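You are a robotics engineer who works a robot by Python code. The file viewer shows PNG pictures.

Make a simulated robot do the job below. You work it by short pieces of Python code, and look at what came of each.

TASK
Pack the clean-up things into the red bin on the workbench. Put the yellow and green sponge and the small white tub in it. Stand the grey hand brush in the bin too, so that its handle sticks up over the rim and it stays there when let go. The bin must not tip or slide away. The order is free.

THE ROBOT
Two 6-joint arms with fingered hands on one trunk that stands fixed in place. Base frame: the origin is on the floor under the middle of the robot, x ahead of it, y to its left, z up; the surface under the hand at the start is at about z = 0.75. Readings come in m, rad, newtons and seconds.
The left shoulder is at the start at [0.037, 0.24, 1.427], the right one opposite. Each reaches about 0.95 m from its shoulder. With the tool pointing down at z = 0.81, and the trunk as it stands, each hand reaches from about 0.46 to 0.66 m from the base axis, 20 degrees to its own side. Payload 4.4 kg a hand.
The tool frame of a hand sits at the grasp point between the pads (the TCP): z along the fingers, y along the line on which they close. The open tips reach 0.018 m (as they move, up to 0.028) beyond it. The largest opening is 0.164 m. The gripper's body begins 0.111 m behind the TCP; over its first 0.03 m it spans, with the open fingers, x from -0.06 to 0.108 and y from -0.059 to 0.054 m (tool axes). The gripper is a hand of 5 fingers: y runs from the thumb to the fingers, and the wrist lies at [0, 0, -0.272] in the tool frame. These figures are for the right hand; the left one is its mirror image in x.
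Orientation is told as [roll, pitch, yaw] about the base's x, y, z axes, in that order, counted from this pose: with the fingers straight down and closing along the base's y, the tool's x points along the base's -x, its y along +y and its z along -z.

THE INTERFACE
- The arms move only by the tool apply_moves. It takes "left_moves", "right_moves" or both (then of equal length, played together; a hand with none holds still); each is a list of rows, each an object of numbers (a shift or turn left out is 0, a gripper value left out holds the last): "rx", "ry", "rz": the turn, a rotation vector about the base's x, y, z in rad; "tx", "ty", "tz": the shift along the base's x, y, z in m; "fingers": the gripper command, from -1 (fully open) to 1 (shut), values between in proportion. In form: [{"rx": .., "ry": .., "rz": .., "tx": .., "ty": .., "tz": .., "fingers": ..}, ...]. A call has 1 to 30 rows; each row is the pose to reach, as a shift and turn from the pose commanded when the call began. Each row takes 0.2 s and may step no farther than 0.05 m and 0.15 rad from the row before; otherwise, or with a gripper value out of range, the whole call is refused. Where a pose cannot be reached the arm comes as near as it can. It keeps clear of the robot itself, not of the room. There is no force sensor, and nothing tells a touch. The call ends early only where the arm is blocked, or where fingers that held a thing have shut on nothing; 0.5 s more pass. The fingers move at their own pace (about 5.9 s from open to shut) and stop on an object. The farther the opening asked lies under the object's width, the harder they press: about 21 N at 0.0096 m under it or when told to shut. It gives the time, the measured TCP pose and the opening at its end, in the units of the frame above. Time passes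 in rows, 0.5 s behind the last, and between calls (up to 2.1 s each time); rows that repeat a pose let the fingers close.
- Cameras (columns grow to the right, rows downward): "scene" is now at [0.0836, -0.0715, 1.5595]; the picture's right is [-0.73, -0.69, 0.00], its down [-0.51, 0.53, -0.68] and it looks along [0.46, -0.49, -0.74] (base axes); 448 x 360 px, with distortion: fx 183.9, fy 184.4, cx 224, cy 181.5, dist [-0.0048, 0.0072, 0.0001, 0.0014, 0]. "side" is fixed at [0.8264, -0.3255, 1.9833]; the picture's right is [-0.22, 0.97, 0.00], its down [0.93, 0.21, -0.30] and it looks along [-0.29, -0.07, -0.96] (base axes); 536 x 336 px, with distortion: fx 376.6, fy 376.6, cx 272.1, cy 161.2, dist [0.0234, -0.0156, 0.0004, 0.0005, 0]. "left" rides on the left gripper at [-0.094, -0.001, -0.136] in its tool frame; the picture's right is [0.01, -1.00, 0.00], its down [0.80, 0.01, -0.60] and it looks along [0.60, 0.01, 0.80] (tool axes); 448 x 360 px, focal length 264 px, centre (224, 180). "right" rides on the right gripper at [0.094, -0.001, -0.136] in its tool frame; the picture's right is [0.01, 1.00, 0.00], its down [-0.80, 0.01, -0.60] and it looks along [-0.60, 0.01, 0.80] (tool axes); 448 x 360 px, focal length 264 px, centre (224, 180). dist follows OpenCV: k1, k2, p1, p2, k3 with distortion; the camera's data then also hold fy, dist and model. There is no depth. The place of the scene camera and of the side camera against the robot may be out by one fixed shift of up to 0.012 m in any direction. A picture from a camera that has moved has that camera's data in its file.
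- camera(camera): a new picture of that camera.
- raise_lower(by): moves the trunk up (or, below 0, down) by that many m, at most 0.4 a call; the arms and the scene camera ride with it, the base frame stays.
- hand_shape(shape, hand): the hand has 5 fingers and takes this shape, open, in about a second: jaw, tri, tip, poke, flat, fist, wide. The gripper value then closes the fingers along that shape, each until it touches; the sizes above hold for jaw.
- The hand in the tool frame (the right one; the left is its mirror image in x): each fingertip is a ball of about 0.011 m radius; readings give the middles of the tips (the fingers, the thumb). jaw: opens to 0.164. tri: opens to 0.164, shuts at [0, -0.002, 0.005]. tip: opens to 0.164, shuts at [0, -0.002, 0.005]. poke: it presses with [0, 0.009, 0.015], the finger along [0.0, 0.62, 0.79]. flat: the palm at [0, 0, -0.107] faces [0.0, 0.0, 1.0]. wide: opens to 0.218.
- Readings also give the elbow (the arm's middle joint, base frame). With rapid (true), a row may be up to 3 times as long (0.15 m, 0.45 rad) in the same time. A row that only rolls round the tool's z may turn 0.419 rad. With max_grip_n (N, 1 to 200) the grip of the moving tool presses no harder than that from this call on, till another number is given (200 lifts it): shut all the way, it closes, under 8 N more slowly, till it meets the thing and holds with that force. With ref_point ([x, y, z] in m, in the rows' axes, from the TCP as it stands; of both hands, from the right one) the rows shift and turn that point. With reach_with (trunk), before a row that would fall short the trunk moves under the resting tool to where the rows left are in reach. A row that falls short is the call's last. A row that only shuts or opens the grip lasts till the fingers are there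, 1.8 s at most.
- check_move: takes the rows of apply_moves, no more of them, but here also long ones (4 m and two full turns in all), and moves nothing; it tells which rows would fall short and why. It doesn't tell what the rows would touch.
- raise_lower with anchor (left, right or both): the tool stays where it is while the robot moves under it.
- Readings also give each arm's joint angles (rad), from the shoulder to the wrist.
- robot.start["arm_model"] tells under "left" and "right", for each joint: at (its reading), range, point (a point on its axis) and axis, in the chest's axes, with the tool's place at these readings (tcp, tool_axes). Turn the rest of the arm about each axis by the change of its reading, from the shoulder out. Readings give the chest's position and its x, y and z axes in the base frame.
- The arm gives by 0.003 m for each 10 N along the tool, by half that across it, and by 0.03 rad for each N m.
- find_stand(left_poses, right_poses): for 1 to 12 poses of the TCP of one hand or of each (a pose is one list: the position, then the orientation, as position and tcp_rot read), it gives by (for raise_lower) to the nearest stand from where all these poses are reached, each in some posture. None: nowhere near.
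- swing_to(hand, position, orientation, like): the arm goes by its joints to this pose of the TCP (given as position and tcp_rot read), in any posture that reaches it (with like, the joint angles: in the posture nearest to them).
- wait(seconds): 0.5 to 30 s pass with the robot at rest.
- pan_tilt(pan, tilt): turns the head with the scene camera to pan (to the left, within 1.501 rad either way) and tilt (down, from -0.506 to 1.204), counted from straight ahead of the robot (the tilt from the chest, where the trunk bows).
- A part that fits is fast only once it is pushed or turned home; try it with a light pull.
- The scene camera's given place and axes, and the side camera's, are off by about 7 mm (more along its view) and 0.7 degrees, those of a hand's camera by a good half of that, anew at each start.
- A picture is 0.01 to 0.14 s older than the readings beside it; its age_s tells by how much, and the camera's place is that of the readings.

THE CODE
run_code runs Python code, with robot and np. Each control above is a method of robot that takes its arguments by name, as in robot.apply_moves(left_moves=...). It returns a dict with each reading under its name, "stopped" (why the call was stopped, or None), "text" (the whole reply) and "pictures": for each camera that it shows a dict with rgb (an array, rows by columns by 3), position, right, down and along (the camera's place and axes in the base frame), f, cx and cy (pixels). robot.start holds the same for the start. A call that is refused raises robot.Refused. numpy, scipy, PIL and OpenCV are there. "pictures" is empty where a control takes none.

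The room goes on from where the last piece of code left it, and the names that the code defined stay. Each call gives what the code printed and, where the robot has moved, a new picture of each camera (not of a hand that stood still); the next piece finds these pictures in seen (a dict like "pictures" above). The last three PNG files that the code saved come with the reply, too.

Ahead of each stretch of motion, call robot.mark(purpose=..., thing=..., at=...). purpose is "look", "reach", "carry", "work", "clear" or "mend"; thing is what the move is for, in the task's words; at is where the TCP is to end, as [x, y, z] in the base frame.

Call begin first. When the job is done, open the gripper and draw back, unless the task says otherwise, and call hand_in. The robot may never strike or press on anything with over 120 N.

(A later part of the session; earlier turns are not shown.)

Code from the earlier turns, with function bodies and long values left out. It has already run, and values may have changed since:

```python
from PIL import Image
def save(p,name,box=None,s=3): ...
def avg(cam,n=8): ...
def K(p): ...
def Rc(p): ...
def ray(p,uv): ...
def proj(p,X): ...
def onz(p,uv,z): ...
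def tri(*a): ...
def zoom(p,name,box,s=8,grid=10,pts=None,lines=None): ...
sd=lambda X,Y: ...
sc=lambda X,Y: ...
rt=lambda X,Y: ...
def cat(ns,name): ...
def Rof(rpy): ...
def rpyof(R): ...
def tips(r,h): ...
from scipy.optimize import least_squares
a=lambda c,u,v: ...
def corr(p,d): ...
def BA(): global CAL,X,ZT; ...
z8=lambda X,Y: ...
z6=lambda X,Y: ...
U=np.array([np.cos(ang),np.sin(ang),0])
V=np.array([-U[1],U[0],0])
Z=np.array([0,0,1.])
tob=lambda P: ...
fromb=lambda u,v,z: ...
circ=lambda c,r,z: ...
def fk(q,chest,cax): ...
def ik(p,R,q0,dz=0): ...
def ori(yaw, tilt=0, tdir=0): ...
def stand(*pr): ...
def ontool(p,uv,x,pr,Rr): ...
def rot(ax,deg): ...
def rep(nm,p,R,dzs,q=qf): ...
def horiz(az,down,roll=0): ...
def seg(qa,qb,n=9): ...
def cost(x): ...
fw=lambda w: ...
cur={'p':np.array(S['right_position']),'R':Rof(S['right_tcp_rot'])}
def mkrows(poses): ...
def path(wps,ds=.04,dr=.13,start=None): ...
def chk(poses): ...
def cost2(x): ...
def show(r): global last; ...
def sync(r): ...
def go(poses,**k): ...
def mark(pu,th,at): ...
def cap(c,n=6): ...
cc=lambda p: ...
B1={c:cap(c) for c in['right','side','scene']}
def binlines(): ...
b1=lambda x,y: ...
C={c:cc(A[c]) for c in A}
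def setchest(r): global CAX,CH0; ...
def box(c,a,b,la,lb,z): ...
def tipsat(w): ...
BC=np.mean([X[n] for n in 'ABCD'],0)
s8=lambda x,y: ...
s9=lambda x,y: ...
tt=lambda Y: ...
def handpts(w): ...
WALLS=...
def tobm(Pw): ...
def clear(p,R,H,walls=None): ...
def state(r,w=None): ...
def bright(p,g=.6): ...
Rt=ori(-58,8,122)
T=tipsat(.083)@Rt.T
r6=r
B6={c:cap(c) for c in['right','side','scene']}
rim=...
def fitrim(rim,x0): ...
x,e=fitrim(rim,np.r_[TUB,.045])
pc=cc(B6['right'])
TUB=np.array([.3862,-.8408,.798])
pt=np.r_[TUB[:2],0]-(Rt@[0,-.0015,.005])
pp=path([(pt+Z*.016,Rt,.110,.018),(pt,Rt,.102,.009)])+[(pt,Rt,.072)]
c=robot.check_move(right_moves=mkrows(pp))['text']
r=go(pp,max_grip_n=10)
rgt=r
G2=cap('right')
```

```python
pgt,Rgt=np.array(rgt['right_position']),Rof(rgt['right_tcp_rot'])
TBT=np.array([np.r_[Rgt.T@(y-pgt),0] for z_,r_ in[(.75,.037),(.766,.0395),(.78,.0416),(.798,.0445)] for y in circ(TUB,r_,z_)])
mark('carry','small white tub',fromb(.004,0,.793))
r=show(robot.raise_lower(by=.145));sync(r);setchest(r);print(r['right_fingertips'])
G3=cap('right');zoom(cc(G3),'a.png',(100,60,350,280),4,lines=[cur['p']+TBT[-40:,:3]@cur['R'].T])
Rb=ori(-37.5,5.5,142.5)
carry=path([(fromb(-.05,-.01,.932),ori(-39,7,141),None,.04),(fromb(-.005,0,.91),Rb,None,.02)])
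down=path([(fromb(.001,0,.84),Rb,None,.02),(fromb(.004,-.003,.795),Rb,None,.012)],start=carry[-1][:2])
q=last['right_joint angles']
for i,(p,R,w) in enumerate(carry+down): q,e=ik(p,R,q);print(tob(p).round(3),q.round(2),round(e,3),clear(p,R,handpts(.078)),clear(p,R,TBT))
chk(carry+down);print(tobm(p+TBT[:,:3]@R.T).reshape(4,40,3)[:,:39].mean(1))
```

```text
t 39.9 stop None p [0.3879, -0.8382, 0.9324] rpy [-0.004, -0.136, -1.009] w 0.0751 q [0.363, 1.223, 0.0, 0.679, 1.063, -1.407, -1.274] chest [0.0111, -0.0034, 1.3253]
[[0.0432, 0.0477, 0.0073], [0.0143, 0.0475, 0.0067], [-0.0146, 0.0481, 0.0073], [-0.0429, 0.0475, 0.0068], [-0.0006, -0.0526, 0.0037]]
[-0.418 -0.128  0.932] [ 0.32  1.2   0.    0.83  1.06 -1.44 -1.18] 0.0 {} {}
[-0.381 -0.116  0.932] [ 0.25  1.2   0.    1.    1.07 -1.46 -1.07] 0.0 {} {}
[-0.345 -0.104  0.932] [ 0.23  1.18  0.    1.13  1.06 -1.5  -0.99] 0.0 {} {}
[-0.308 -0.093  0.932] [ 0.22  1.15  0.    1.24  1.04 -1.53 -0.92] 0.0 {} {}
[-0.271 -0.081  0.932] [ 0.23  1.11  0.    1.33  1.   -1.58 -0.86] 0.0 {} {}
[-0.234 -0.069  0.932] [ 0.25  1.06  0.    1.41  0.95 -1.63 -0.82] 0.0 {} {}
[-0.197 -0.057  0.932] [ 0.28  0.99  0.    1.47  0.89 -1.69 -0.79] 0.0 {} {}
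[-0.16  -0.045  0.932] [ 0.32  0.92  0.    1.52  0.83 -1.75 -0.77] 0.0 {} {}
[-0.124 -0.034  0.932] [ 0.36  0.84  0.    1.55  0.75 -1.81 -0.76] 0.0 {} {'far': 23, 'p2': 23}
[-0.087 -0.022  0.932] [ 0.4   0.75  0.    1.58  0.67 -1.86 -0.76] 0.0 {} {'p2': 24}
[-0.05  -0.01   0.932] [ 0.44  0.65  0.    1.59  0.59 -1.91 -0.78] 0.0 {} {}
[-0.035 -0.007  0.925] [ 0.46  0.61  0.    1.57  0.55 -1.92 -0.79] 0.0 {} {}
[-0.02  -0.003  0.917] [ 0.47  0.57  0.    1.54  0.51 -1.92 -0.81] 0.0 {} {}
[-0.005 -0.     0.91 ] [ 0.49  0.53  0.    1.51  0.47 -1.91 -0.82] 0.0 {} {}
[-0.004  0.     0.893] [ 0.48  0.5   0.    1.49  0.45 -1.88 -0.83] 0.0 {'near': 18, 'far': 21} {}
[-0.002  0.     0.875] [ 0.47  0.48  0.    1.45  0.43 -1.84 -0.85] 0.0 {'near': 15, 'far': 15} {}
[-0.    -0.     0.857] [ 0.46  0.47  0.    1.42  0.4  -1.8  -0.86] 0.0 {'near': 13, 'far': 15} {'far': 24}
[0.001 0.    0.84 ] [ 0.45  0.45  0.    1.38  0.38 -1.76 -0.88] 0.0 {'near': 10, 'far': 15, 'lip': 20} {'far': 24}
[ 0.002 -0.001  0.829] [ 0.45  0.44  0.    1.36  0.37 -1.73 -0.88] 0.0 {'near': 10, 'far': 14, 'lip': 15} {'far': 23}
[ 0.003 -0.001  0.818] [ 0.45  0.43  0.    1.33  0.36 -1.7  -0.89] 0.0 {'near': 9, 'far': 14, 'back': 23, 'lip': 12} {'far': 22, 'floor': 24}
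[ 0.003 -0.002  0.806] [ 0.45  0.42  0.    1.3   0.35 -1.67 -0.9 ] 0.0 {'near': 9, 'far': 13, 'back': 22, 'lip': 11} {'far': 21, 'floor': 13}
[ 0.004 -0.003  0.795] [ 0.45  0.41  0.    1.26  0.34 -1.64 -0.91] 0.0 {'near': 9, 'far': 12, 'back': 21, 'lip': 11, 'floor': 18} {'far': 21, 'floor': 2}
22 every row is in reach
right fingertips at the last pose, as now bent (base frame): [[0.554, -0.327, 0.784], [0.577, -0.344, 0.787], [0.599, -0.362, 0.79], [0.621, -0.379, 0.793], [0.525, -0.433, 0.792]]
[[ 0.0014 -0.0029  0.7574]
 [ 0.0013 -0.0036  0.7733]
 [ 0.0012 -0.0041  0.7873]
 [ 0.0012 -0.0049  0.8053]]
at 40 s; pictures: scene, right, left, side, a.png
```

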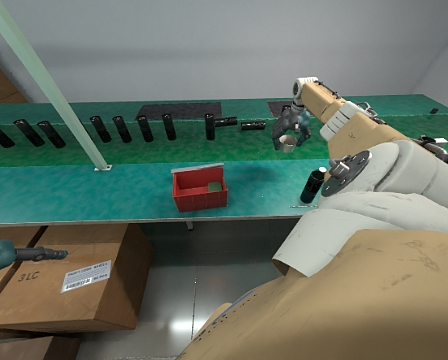

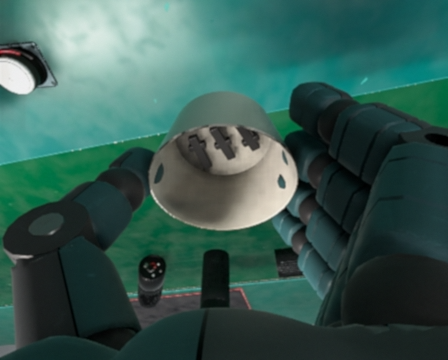

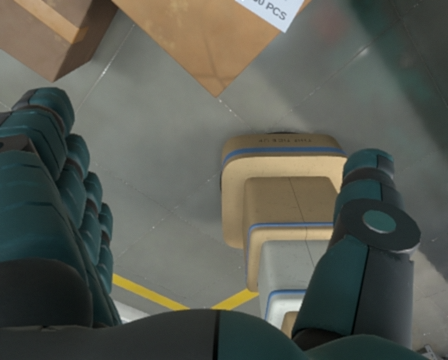

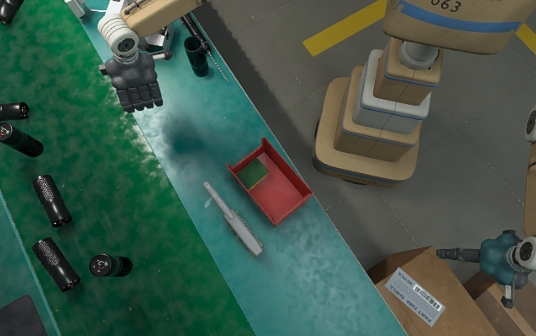

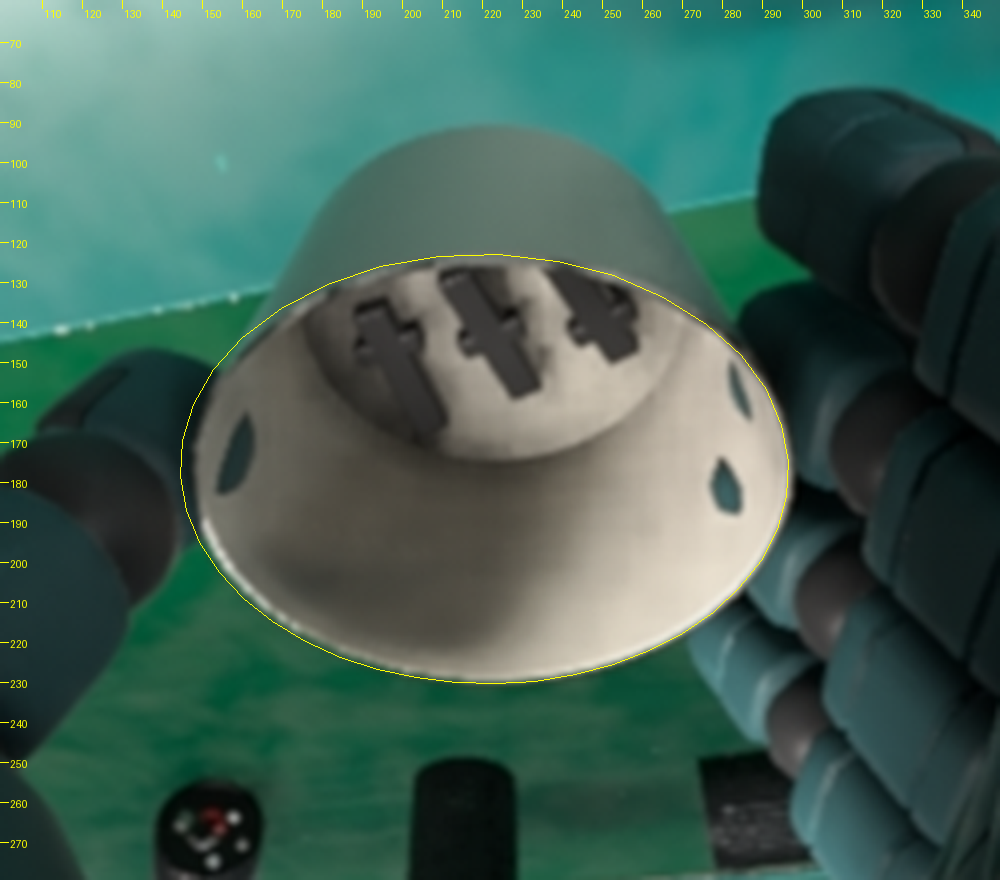

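```python
first=(cur['p']+(carry[0][0]-cur['p'])*.4,cur['R'],None)
pp=[first]+carry+path([(fromb(.003,-.001,.835),Rb,None,.02)],start=carry[-1][:2])
mark('carry','small white tub',fromb(.006,-.003,.794))
r=go(pp);p,R=state(r)
B7={c:cap(c) for c in['right','side']}
zoom(bright(cc(B7['right'])),'a.png',(0,0,448,360),2,grid=20,lines=binlines()[1:]+[circ(fromb(.003,-.003,0),.037,.754)]);zoom(bright(cc(B7['side'])),'b.png',(200,110,340,250),6)
```

```text
t 44.5 stop None p [0.5564, -0.3887, 0.8364] rpy [0.006, -0.097, -0.662] w 0.0751 q [0.433, 0.445, 0.0, 1.419, 0.386, -1.756, -0.859] chest [0.0113, -0.0008, 1.3259]
   err [-0.0002  0.0018  0.0014] 0.009
bin frame [0.0042 0.0003 0.8364] {'near': 10, 'far': 15, 'lip': 16}
[[ 0.0523  0.0422  0.8252]
 [ 0.0519  0.0135  0.8286]
 [ 0.0523 -0.0153  0.8308]
 [ 0.0515 -0.0434  0.8341]
 [-0.0483 -0.0003  0.8325]]
at 45 s; pictures: scene, right, side, a.png, b.png
```

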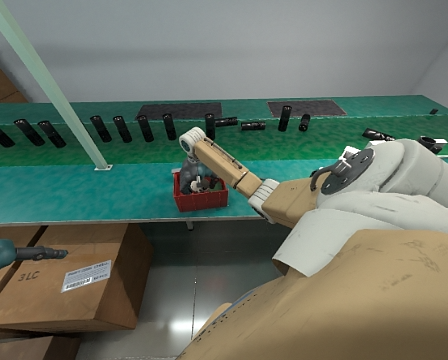

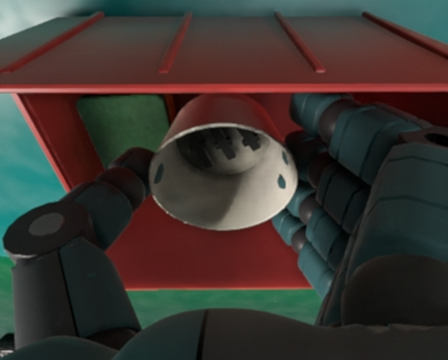

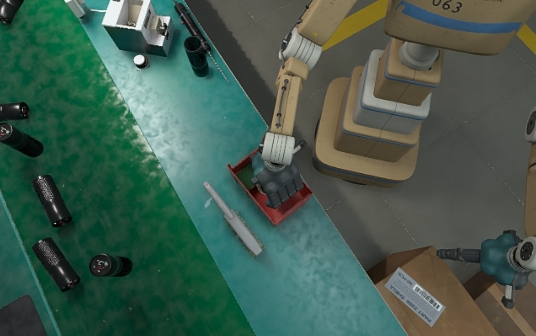

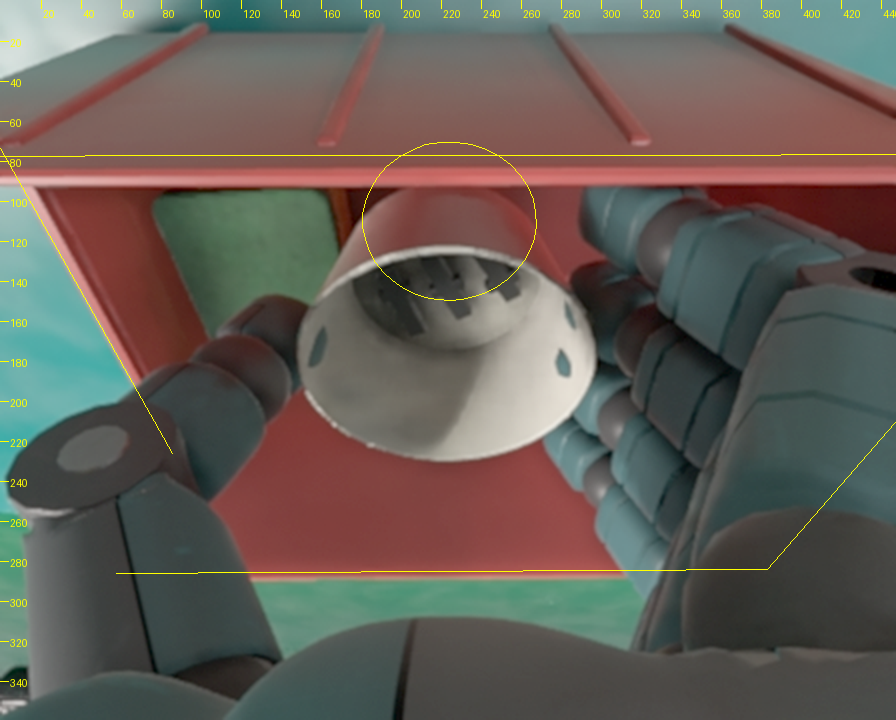

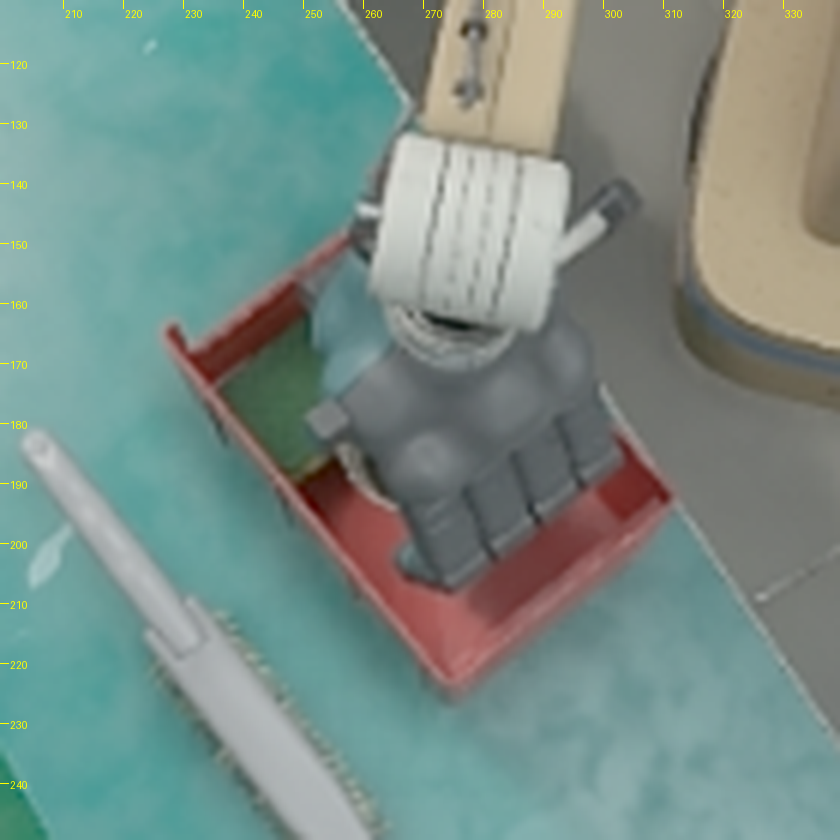

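```python
pb_=fromb(.0035,-.006,.7925)
mark('carry','small white tub',pb_)
pp=path([(pb_+Z*.008,Rb,None,.012),(pb_,Rb,None,.004)])+[(pb_,Rb,.099)]
r=go(pp);p,R=state(r)
B7={c:cap(c) for c in['right','side']}
zoom(bright(cc(B7['right'])),'a.png',(0,0,448,360),2,grid=20,lines=binlines()[1:]+[circ(fromb(.002,-.005,0),.0445,.802)]);zoom(bright(cc(B7['side'])),'b.png',(200,110,340,250),6,lines=binlines()[1:2])
```

```text
t 47.0 stop None p [0.5603, -0.3914, 0.7963] rpy [-0.001, -0.102, -0.662] w 0.1025 q [0.435, 0.41, 0.0, 1.302, 0.34, -1.648, -0.895] chest [0.0114, -0.0002, 1.3258]
   err [-0.0006  0.0017  0.0038] 0.01
bin frame [ 0.0045 -0.0045  0.7963] {'near': 10, 'far': 10, 'back': 16, 'lip': 6, 'floor': 19}
[[ 0.0657  0.0376  0.7854]
 [ 0.0664  0.0086  0.7882]
 [ 0.0653 -0.0198  0.7908]
 [ 0.0649 -0.0486  0.7941]
 [-0.0621 -0.0042  0.794 ]]
at 47 s; pictures: scene, right, side, a.png, b.png
```

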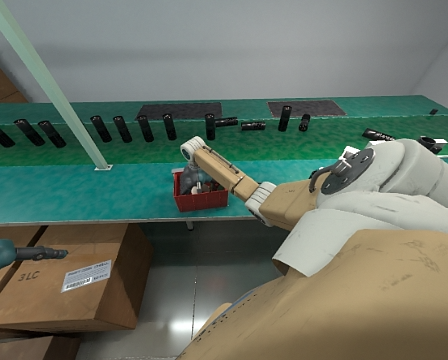

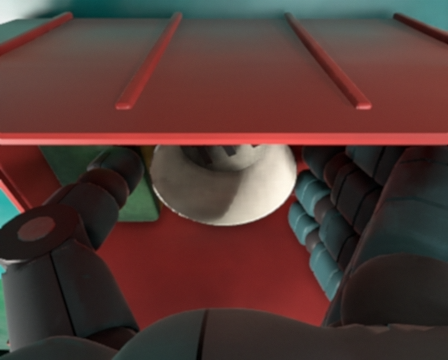

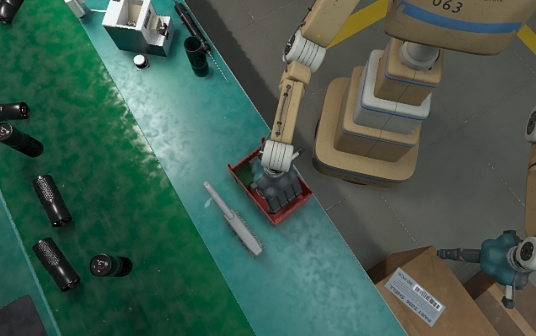

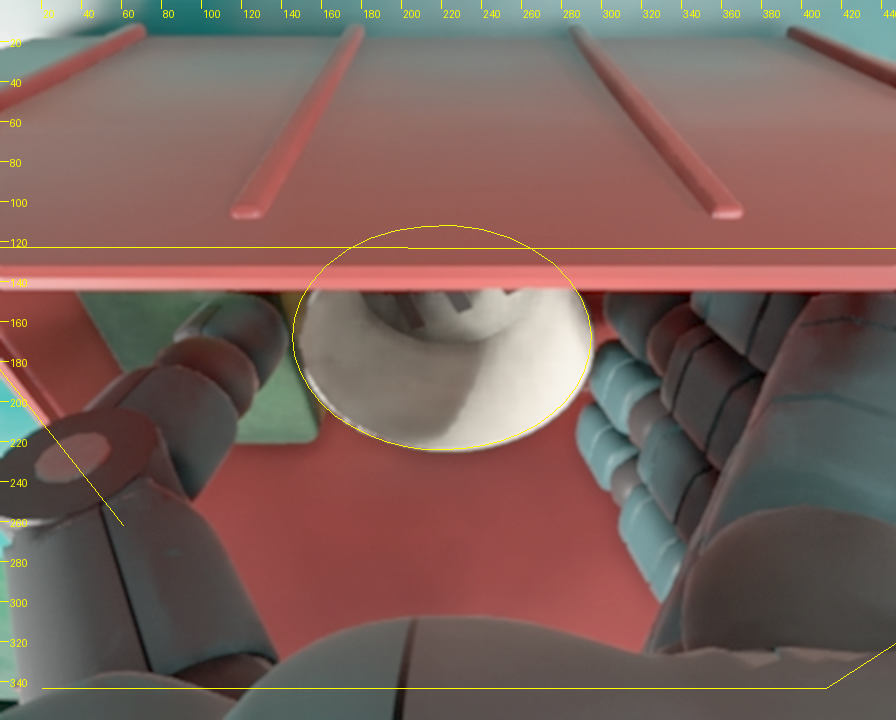

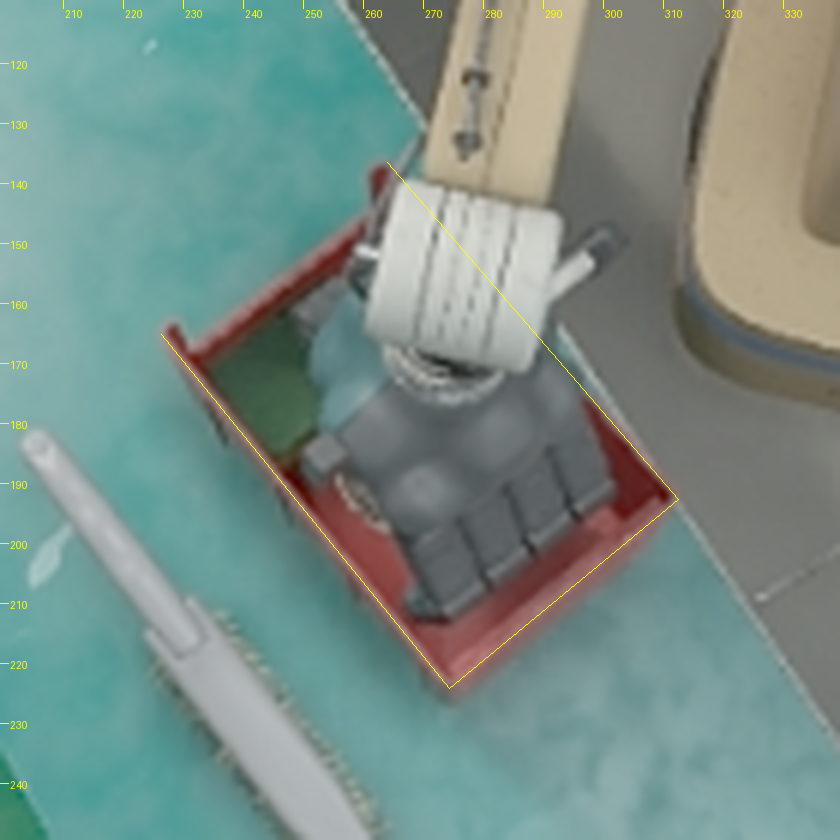

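```python
print('sponge corner',tob(onz(cc(B7['right']),(158,221),.783)))
WALLS['near'][0][1]=.0685
print([tob(X[n]) for n in['htip','hole','hend','h1','h2']])
Rh=ori(-127.5,7,215);ph=fromb(-.076,-.160,1.075)
out=path([(fromb(.002,-.004,.82),Rb,None,.014),(fromb(-.003,-.003,.86),Rb,None,.025),(fromb(-.006,-.004,.905),Rb,.05,.03)])
out+=path([(ph,Rh,.046,.04)],start=out[-1][:2],dr=.14)
q=last['right_joint angles']
for i,(p,R,w) in enumerate(out): q,e=ik(p,R,q);print(tob(p).round(3),q.round(2),round(e,3),clear(p,R,handpts(.1)))
print(clear(ph-Z*.21,Rh,handpts(.046)))
c=robot.check_move(right_moves=mkrows(out))['text'];print(c);assert 'every row is in reach' in c
mark('reach','grey hand brush',fromb(-.073,-.158,.812))
go(out)
B8={c:cap(c) for c in['right','side']}
r=show(robot.raise_lower(by=-.21));sync(r);setchest(r);r9=r;state(r)
B9={c:cap(c) for c in['right','side','scene']}
zoom(cc(B8['right']),'a.png',(0,0,448,360),2,grid=20);zoom(cc(B9['right']),'b.png',(0,0,448,360),3,grid=20);zoom(bright(cc(B9['side'])),'c.png',(180,110,340,270),6,lines=binlines()[1:2])
```

```text
sponge corner [-0.0502 -0.0695  0.783 ]
[array([-0.134 , -0.1575,  0.8181]), array([-0.1225, -0.1559,  0.8195]), array([ 0.0121, -0.156 ,  0.8117]), array([ 0.1469, -0.1466,  0.8047]), array([ 0.147 , -0.1704,  0.8059])]
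[ 0.003 -0.005  0.806] [ 0.46  0.42  0.    1.28  0.35 -1.66 -0.91] 0.0 {'near': 10, 'far': 10, 'back': 18, 'lip': 7}
[ 0.002 -0.004  0.82 ] [ 0.46  0.43  0.    1.32  0.36 -1.7  -0.9 ] 0.0 {'near': 10, 'far': 11, 'back': 19, 'lip': 8}
[-0.    -0.003  0.84 ] [ 0.46  0.45  0.    1.37  0.39 -1.75 -0.88] 0.0 {'near': 12, 'far': 12, 'lip': 16}
[-0.003 -0.003  0.86 ] [ 0.46  0.48  0.    1.42  0.41 -1.8  -0.86] 0.0 {'near': 15, 'far': 12, 'lip': 24}
[-0.004 -0.004  0.883] [ 0.48  0.5   0.    1.46  0.44 -1.85 -0.85] 0.0 {'near': 18, 'far': 13}
[-0.006 -0.004  0.905] [ 0.49  0.53  0.    1.49  0.47 -1.9  -0.83] 0.0 {}
[-0.012 -0.017  0.919] [ 0.53  0.57  0.    1.45  0.52 -1.9  -0.71] 0.0 {}
[-0.018 -0.03   0.933] [ 0.56  0.6   0.    1.41  0.56 -1.91 -0.59] 0.0 {}
[-0.023 -0.043  0.948] [ 0.6   0.64  0.    1.37  0.6  -1.91 -0.48] 0.0 {}
[-0.029 -0.056  0.962] [ 0.63  0.67  0.    1.32  0.63 -1.91 -0.37] 0.0 {}
[-0.035 -0.069  0.976] [ 0.67  0.7   0.    1.27  0.66 -1.91 -0.26] 0.0 {}
[-0.041 -0.082  0.99 ] [ 0.71  0.73  0.    1.21  0.68 -1.9  -0.16] 0.0 {}
[-0.047 -0.095  1.004] [ 0.75  0.75  0.    1.15  0.7  -1.9  -0.06] 0.0 {}
[-0.053 -0.108  1.018] [ 0.79  0.78  0.    1.09  0.71 -1.89  0.03] 0.0 {}
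[-0.059 -0.121  1.032] [ 0.84  0.8   0.    1.01  0.72 -1.89  0.12] 0.0 {}
[-0.064 -0.134  1.047] [ 0.89  0.82  0.    0.94  0.71 -1.88  0.21] 0.0 {}
[-0.07  -0.147  1.061] [ 0.95  0.83  0.    0.85  0.7  -1.86  0.29] 0.0 {}
[-0.076 -0.16   1.075] [ 1.01  0.85  0.    0.75  0.68 -1.84  0.37] 0.0 {}
{'far': 23}
every row is in reach
right fingertips at the last pose, as now bent (base frame): [[0.708, -0.553, 1.076], [0.691, -0.575, 1.073], [0.674, -0.598, 1.069], [0.656, -0.62, 1.066], [0.581, -0.508, 1.07]]
t 51.1 stop None p [0.6357, -0.5507, 1.0769] rpy [0.029, 0.11, -2.234] w 0.0455 q [0.979, 0.86, 0.0, 0.824, 0.712, -1.878, 0.412] chest [0.0118, -0.0037, 1.3262]
   err [ 0.001  -0.0008  0.0019] 0.014
t 54.2 stop None p [0.6344, -0.55, 0.8677] rpy [0.035, 0.11, -2.229] w 0.0455 q [0.96, 0.918, 0.0, 0.946, 0.796, -1.906, 0.464] chest [0.0277, -0.0025, 1.1172]
bin frame [-0.0762 -0.1598  0.8677] {'far': 24}
[[-0.0328 -0.1939  0.8665]
 [-0.0629 -0.1944  0.8634]
 [-0.0896 -0.1945  0.8596]
 [-0.119  -0.1936  0.857 ]
 [-0.0754 -0.1232  0.8641]]
at 54 s; pictures: scene, right, left, side, a.png, b.png, c.png
```

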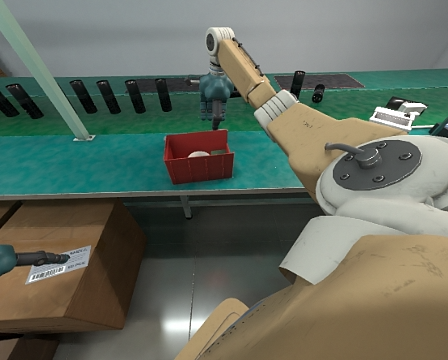

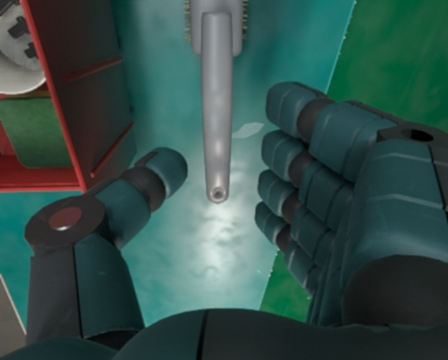

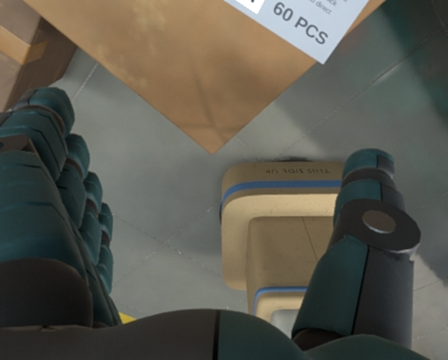

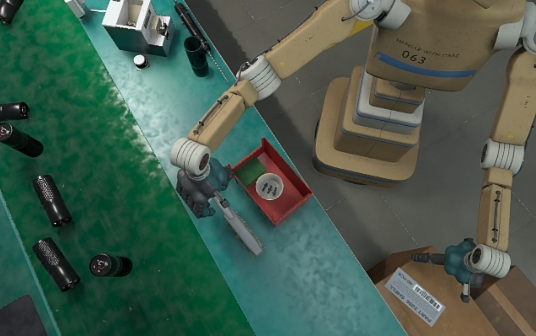

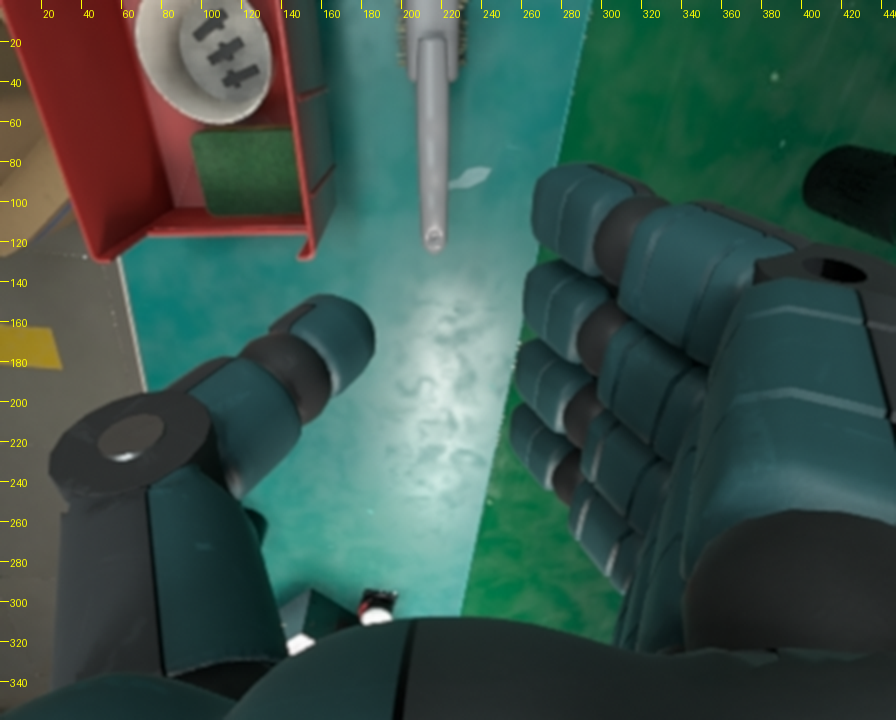

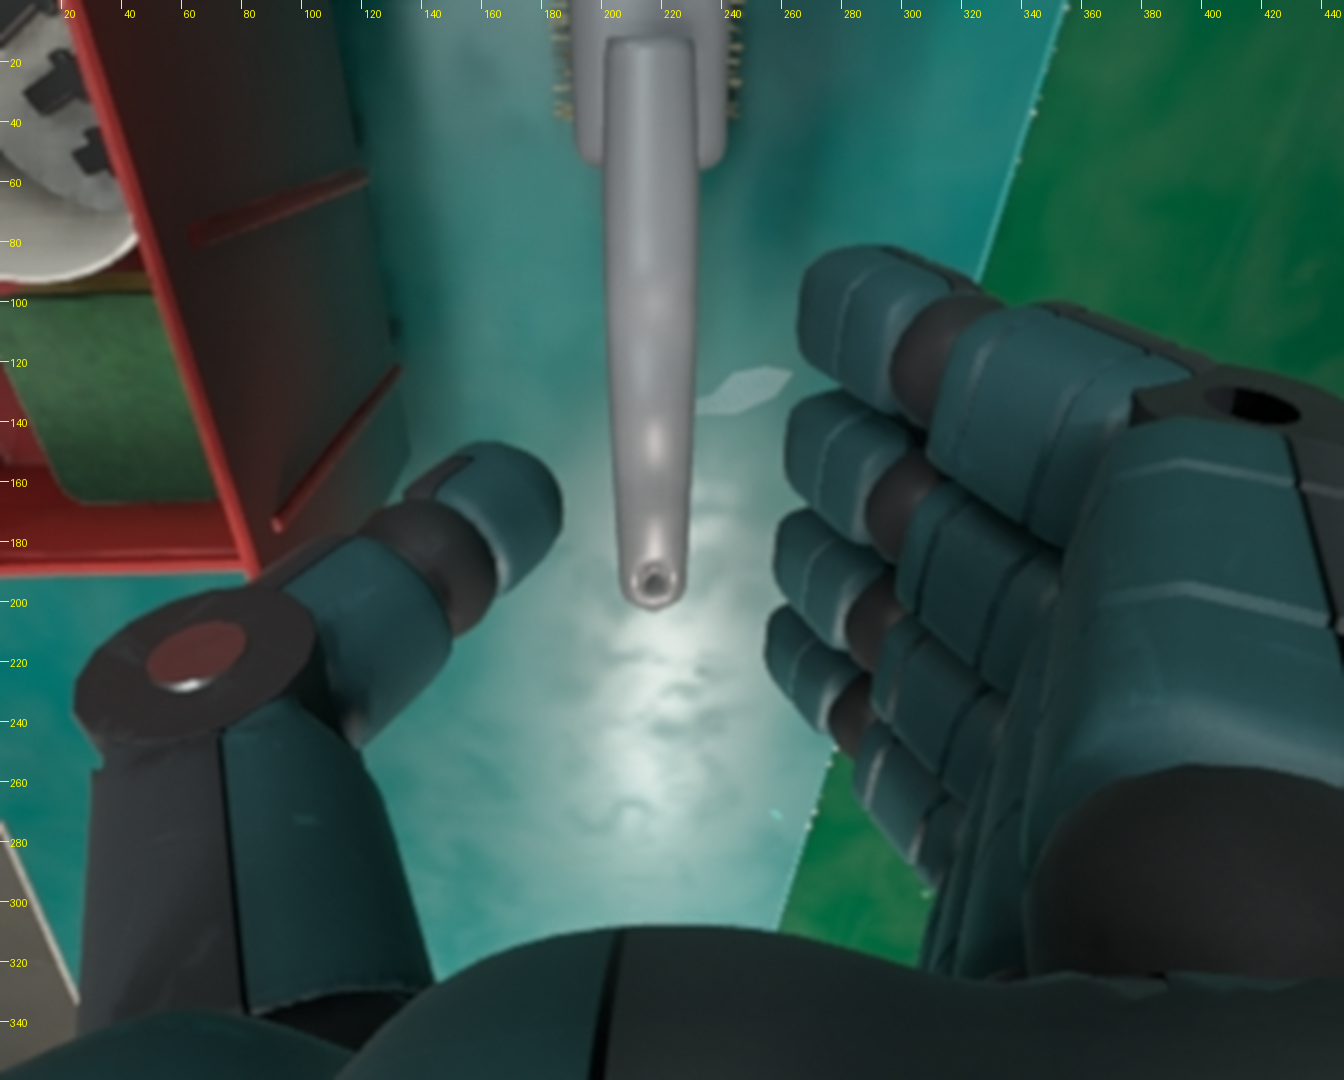

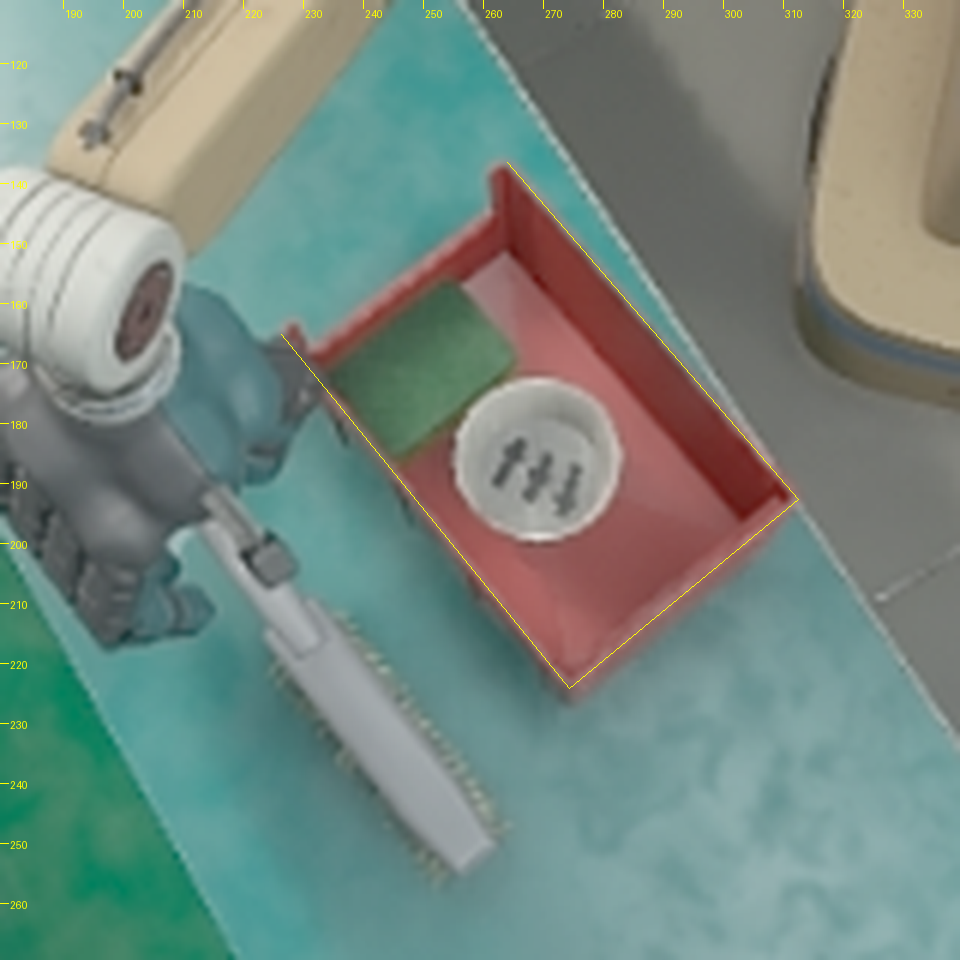

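```python
p9=cc(B9['right']);p8=cc(B8['right']);d3=lambda x,y:(x/3-.5,y/3-.5);d2=lambda x,y:(x/2-.5,y/2-.5)
h=tri((p9,d3(654,580)),(p8,d2(434,238)),(C['side'],z8(133,476)),(C['right'],z6(85,610)));print('hole',tob(h[0]),h[1])
h=tri((p9,d3(650,37)),(p8,d2(433,38)),(C['side'],z8(338,745)),(C['right'],z6(381,770)),(cc(B1['right']),b1(884,533)[1]));print('hend',tob(h[0]),h[1])
for (xa,xb,y),z in [((604,698,170),.805),((607,696,330),.808),((613,692,480),.811),((618,688,570),.814)]:
    a_,b_=tob(onz(p9,d3(xa,y),z)),tob(onz(p9,d3(xb,y),z));print('handle',(a_+b_)/2,a_[1]-b_[1])
def onv(p,uv,v):
    o,d=ray(p,uv);t=(v-(o-BC)@V)/(d@V);return tob(o+d*t)
VH=-.157
for uv in [(80,603),(150,641),(220,681),(290,720),(350,752)]: print('right0',onv(C['right'],z6(*uv),VH))
for uv in [(750,208),(640,222),(540,238)]: print('scene0',onv(C['scene'],sc(*uv)[1],VH))
AX=[fromb(-.128,VH,.814),fromb(.01,VH,.804)]
zoom(C['right'],'a.png',(185,155,300,240),10,lines=[AX,[fromb(-.012,-.142,.791),fromb(.1,-.142,.791)],[fromb(-.012,-.142,.806),fromb(.1,-.142,.806)]])
zoom(cc(B6['scene']),'t1.png',(160,132,235,160),16,lines=[AX]);zoom(cc(B6['scene']),'t2.png',(160,132,235,160),16)
Image.fromarray(np.vstack([np.array(Image.open(n)) for n in['t1.png','t2.png']])).save('b.png')
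zoom(C['right'],'c.png',(185,155,300,240),10)
print('tub now',tob(onz(cc(B9['side']),(538/6+180-.5,459/6+110-.5),.802)))
```

```text
hole [-0.1228 -0.1554  0.8204] [0.0003, 0.0004, 0.0008, 0.0004]
hend [ 0.0103 -0.1563  0.8109] [0.0023, 0.0014, 0.0018, 0.0039, 0.0009]
handle [-0.0181 -0.1562  0.805 ] 0.022076421958975523
handle [-0.055  -0.1558  0.808 ] 0.02271408774620376
handle [-0.096  -0.1554  0.811 ] 0.02198284122127178
handle [-0.1238 -0.1552  0.814 ] 0.020497221930808635
right0 [-0.1239 -0.157   0.8152]
right0 [-0.0937 -0.157   0.8126]
right0 [-0.0621 -0.157   0.8111]
right0 [-0.0289 -0.157   0.809 ]
right0 [ 0.0008 -0.157   0.8062]
scene0 [-0.1257 -0.157   0.8187]
scene0 [-0.0771 -0.157   0.8179]
scene0 [-0.033  -0.157   0.8152]
tub now [ 0.0047 -0.0037  0.802 ]
at 54 s; pictures: t2.png, b.png, c.png
```

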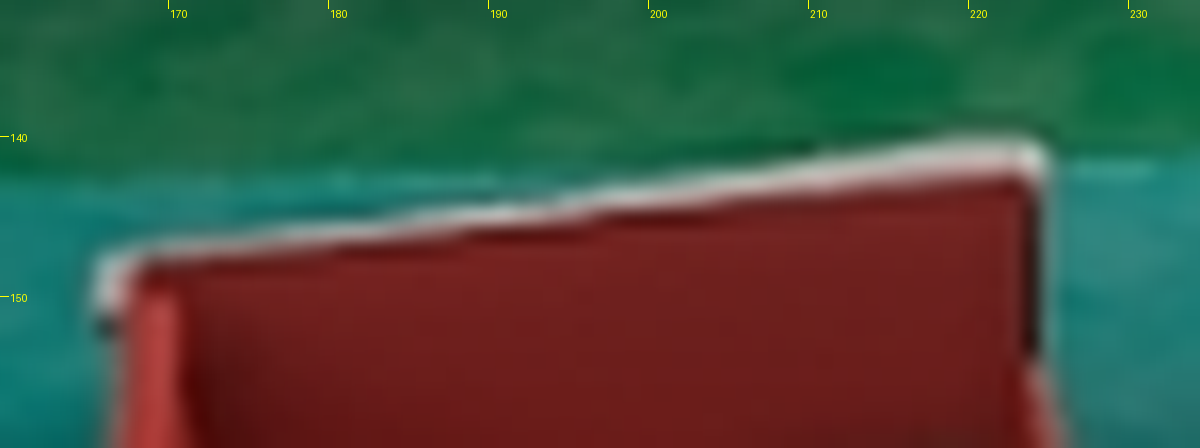

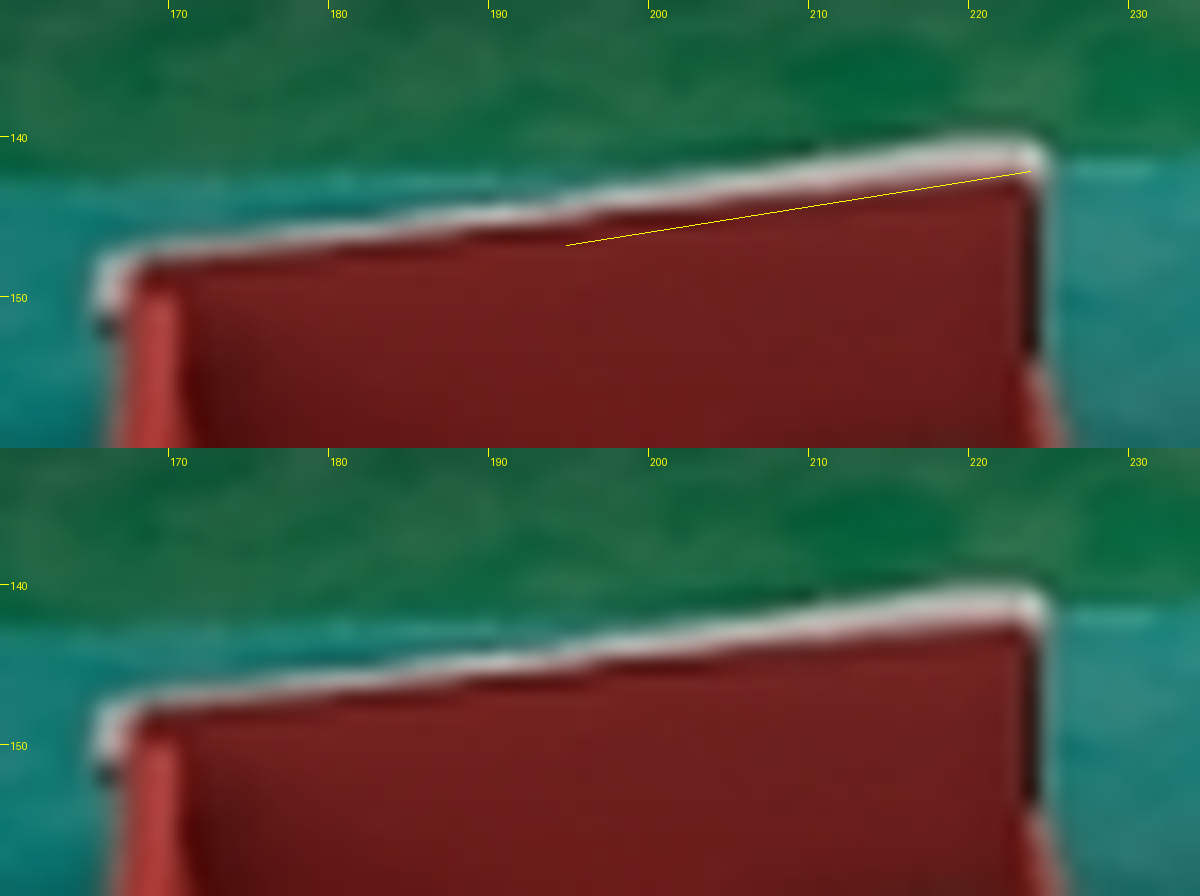

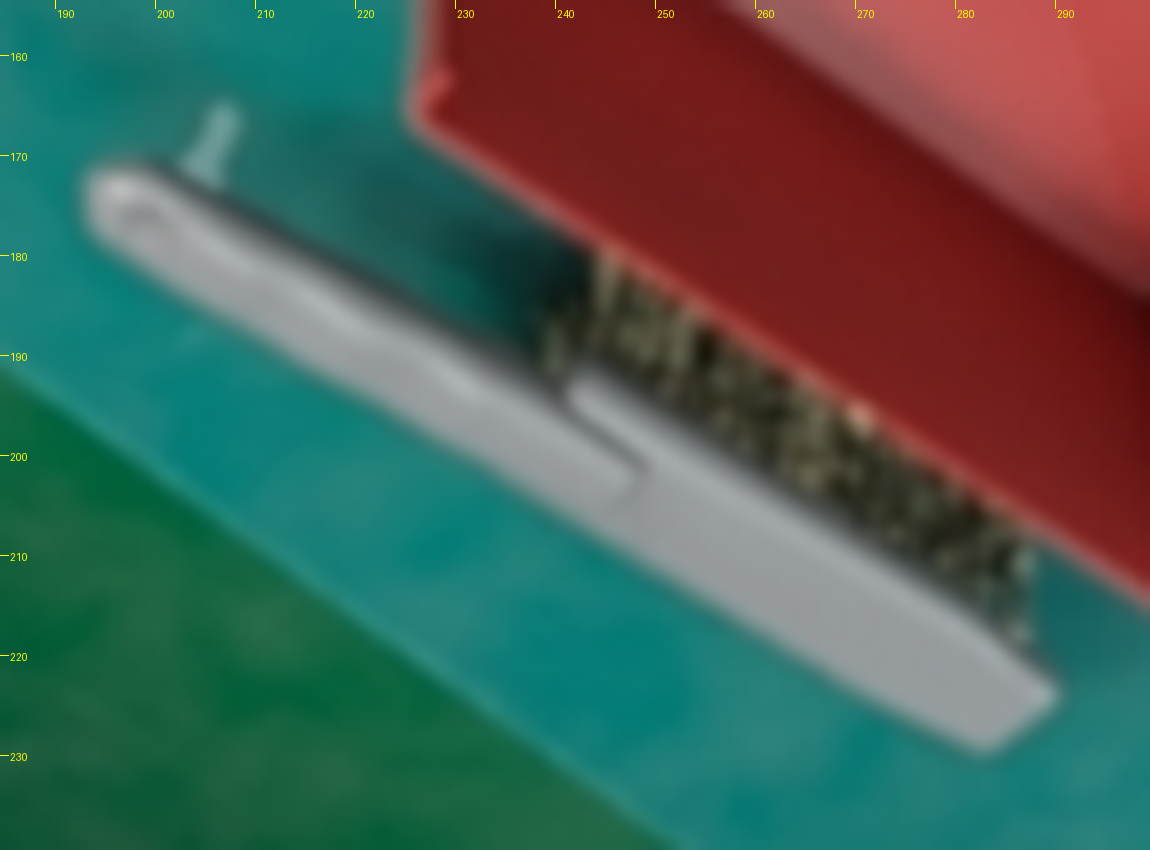

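```python
Rk=rot(U,3)@ori(-127.5,4.5,232.5)
print('wrist offset',(-Rk[:,2])@U,(-Rk[:,2])@V)
HP=fromb(-.069,-.1556,.808)
pk=HP-Rk@np.array([0,-.0015,.0055])
pp=path([(pk+Z*.025-V*.002,Rk,.040,.014),(pk-V*.001,Rk,.038,.009)],dr=.04)+[(pk-V*.001,Rk,0.)]
q=last['right_joint angles']
for p,R,w in pp: q,e=ik(p,R,q);print(tob(p).round(3),q.round(2),round(e,3),clear(p,R,handpts(max(w,.022))))
c=robot.check_move(right_moves=mkrows(pp))['text'];assert 'every row is in reach' in c,c
mark('reach','grey hand brush',pk)
r=go(pp,max_grip_n=25);state(r);print(r['right_fingertips']);rk=r
K1={c:cap(c) for c in['right','side']}
zoom(cc(K1['right']),'a.png',(0,0,448,360),3,grid=20,lines=[[fromb(-.123,-.1554,.8204),fromb(.0103,-.1563,.8109)]]);zoom(bright(cc(K1['side'])),'c.png',(180,110,340,270),6,lines=binlines()[1:2],pts=[X['h1'],X['h2']])
```

```text
wrist offset -0.07845909572784494 -0.0521746219560892
[-0.074 -0.16   0.858] [ 1.02  0.88  0.    0.81  0.73 -1.88  0.4 ] 0.0 {'far': 22}
[-0.072 -0.16   0.848] [ 1.05  0.86  0.    0.72  0.69 -1.87  0.37] 0.0 {'far': 19}
[-0.069 -0.159  0.838] [ 1.1   0.83  0.    0.62  0.65 -1.85  0.33] 0.0 {'far': 16}
[-0.069 -0.159  0.83 ] [ 1.09  0.83  0.    0.62  0.65 -1.83  0.33] 0.0 {'far': 12}
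[-0.069 -0.159  0.822] [ 1.08  0.82  0.    0.62  0.65 -1.82  0.33] 0.0 {'far': 8}
[-0.069 -0.158  0.813] [ 1.06  0.82  0.    0.62  0.65 -1.81  0.32] 0.0 {'far': 5}
[-0.069 -0.158  0.813] [ 1.06  0.82  0.    0.62  0.65 -1.81  0.32] 0.0 {'far': 8}
t 58.8 stop None p [0.638, -0.5431, 0.8127] rpy [-0.05, 0.08, -2.231] w 0.0182 q [1.005, 0.836, 0.0, 0.745, 0.698, -1.852, 0.377] chest [0.0273, -0.0025, 1.1161]
   err [ 0.0006  0.0006 -0.0007] 0.003
bin frame [-0.0686 -0.1585  0.8127] {'far': 8}
[[-0.0251 -0.1759  0.809 ]
 [-0.0543 -0.1752  0.8064]
 [-0.0819 -0.175   0.8036]
 [-0.111  -0.175   0.8019]
 [-0.0687 -0.1325  0.8123]]
[[0.0431, 0.0175, 0.0063], [0.0138, 0.017, 0.0066], [-0.0139, 0.017, 0.0072], [-0.0431, 0.0171, 0.0065], [-0.0003, -0.0259, 0.0017]]
at 59 s; pictures: scene, right, side, a.png, c.png
```

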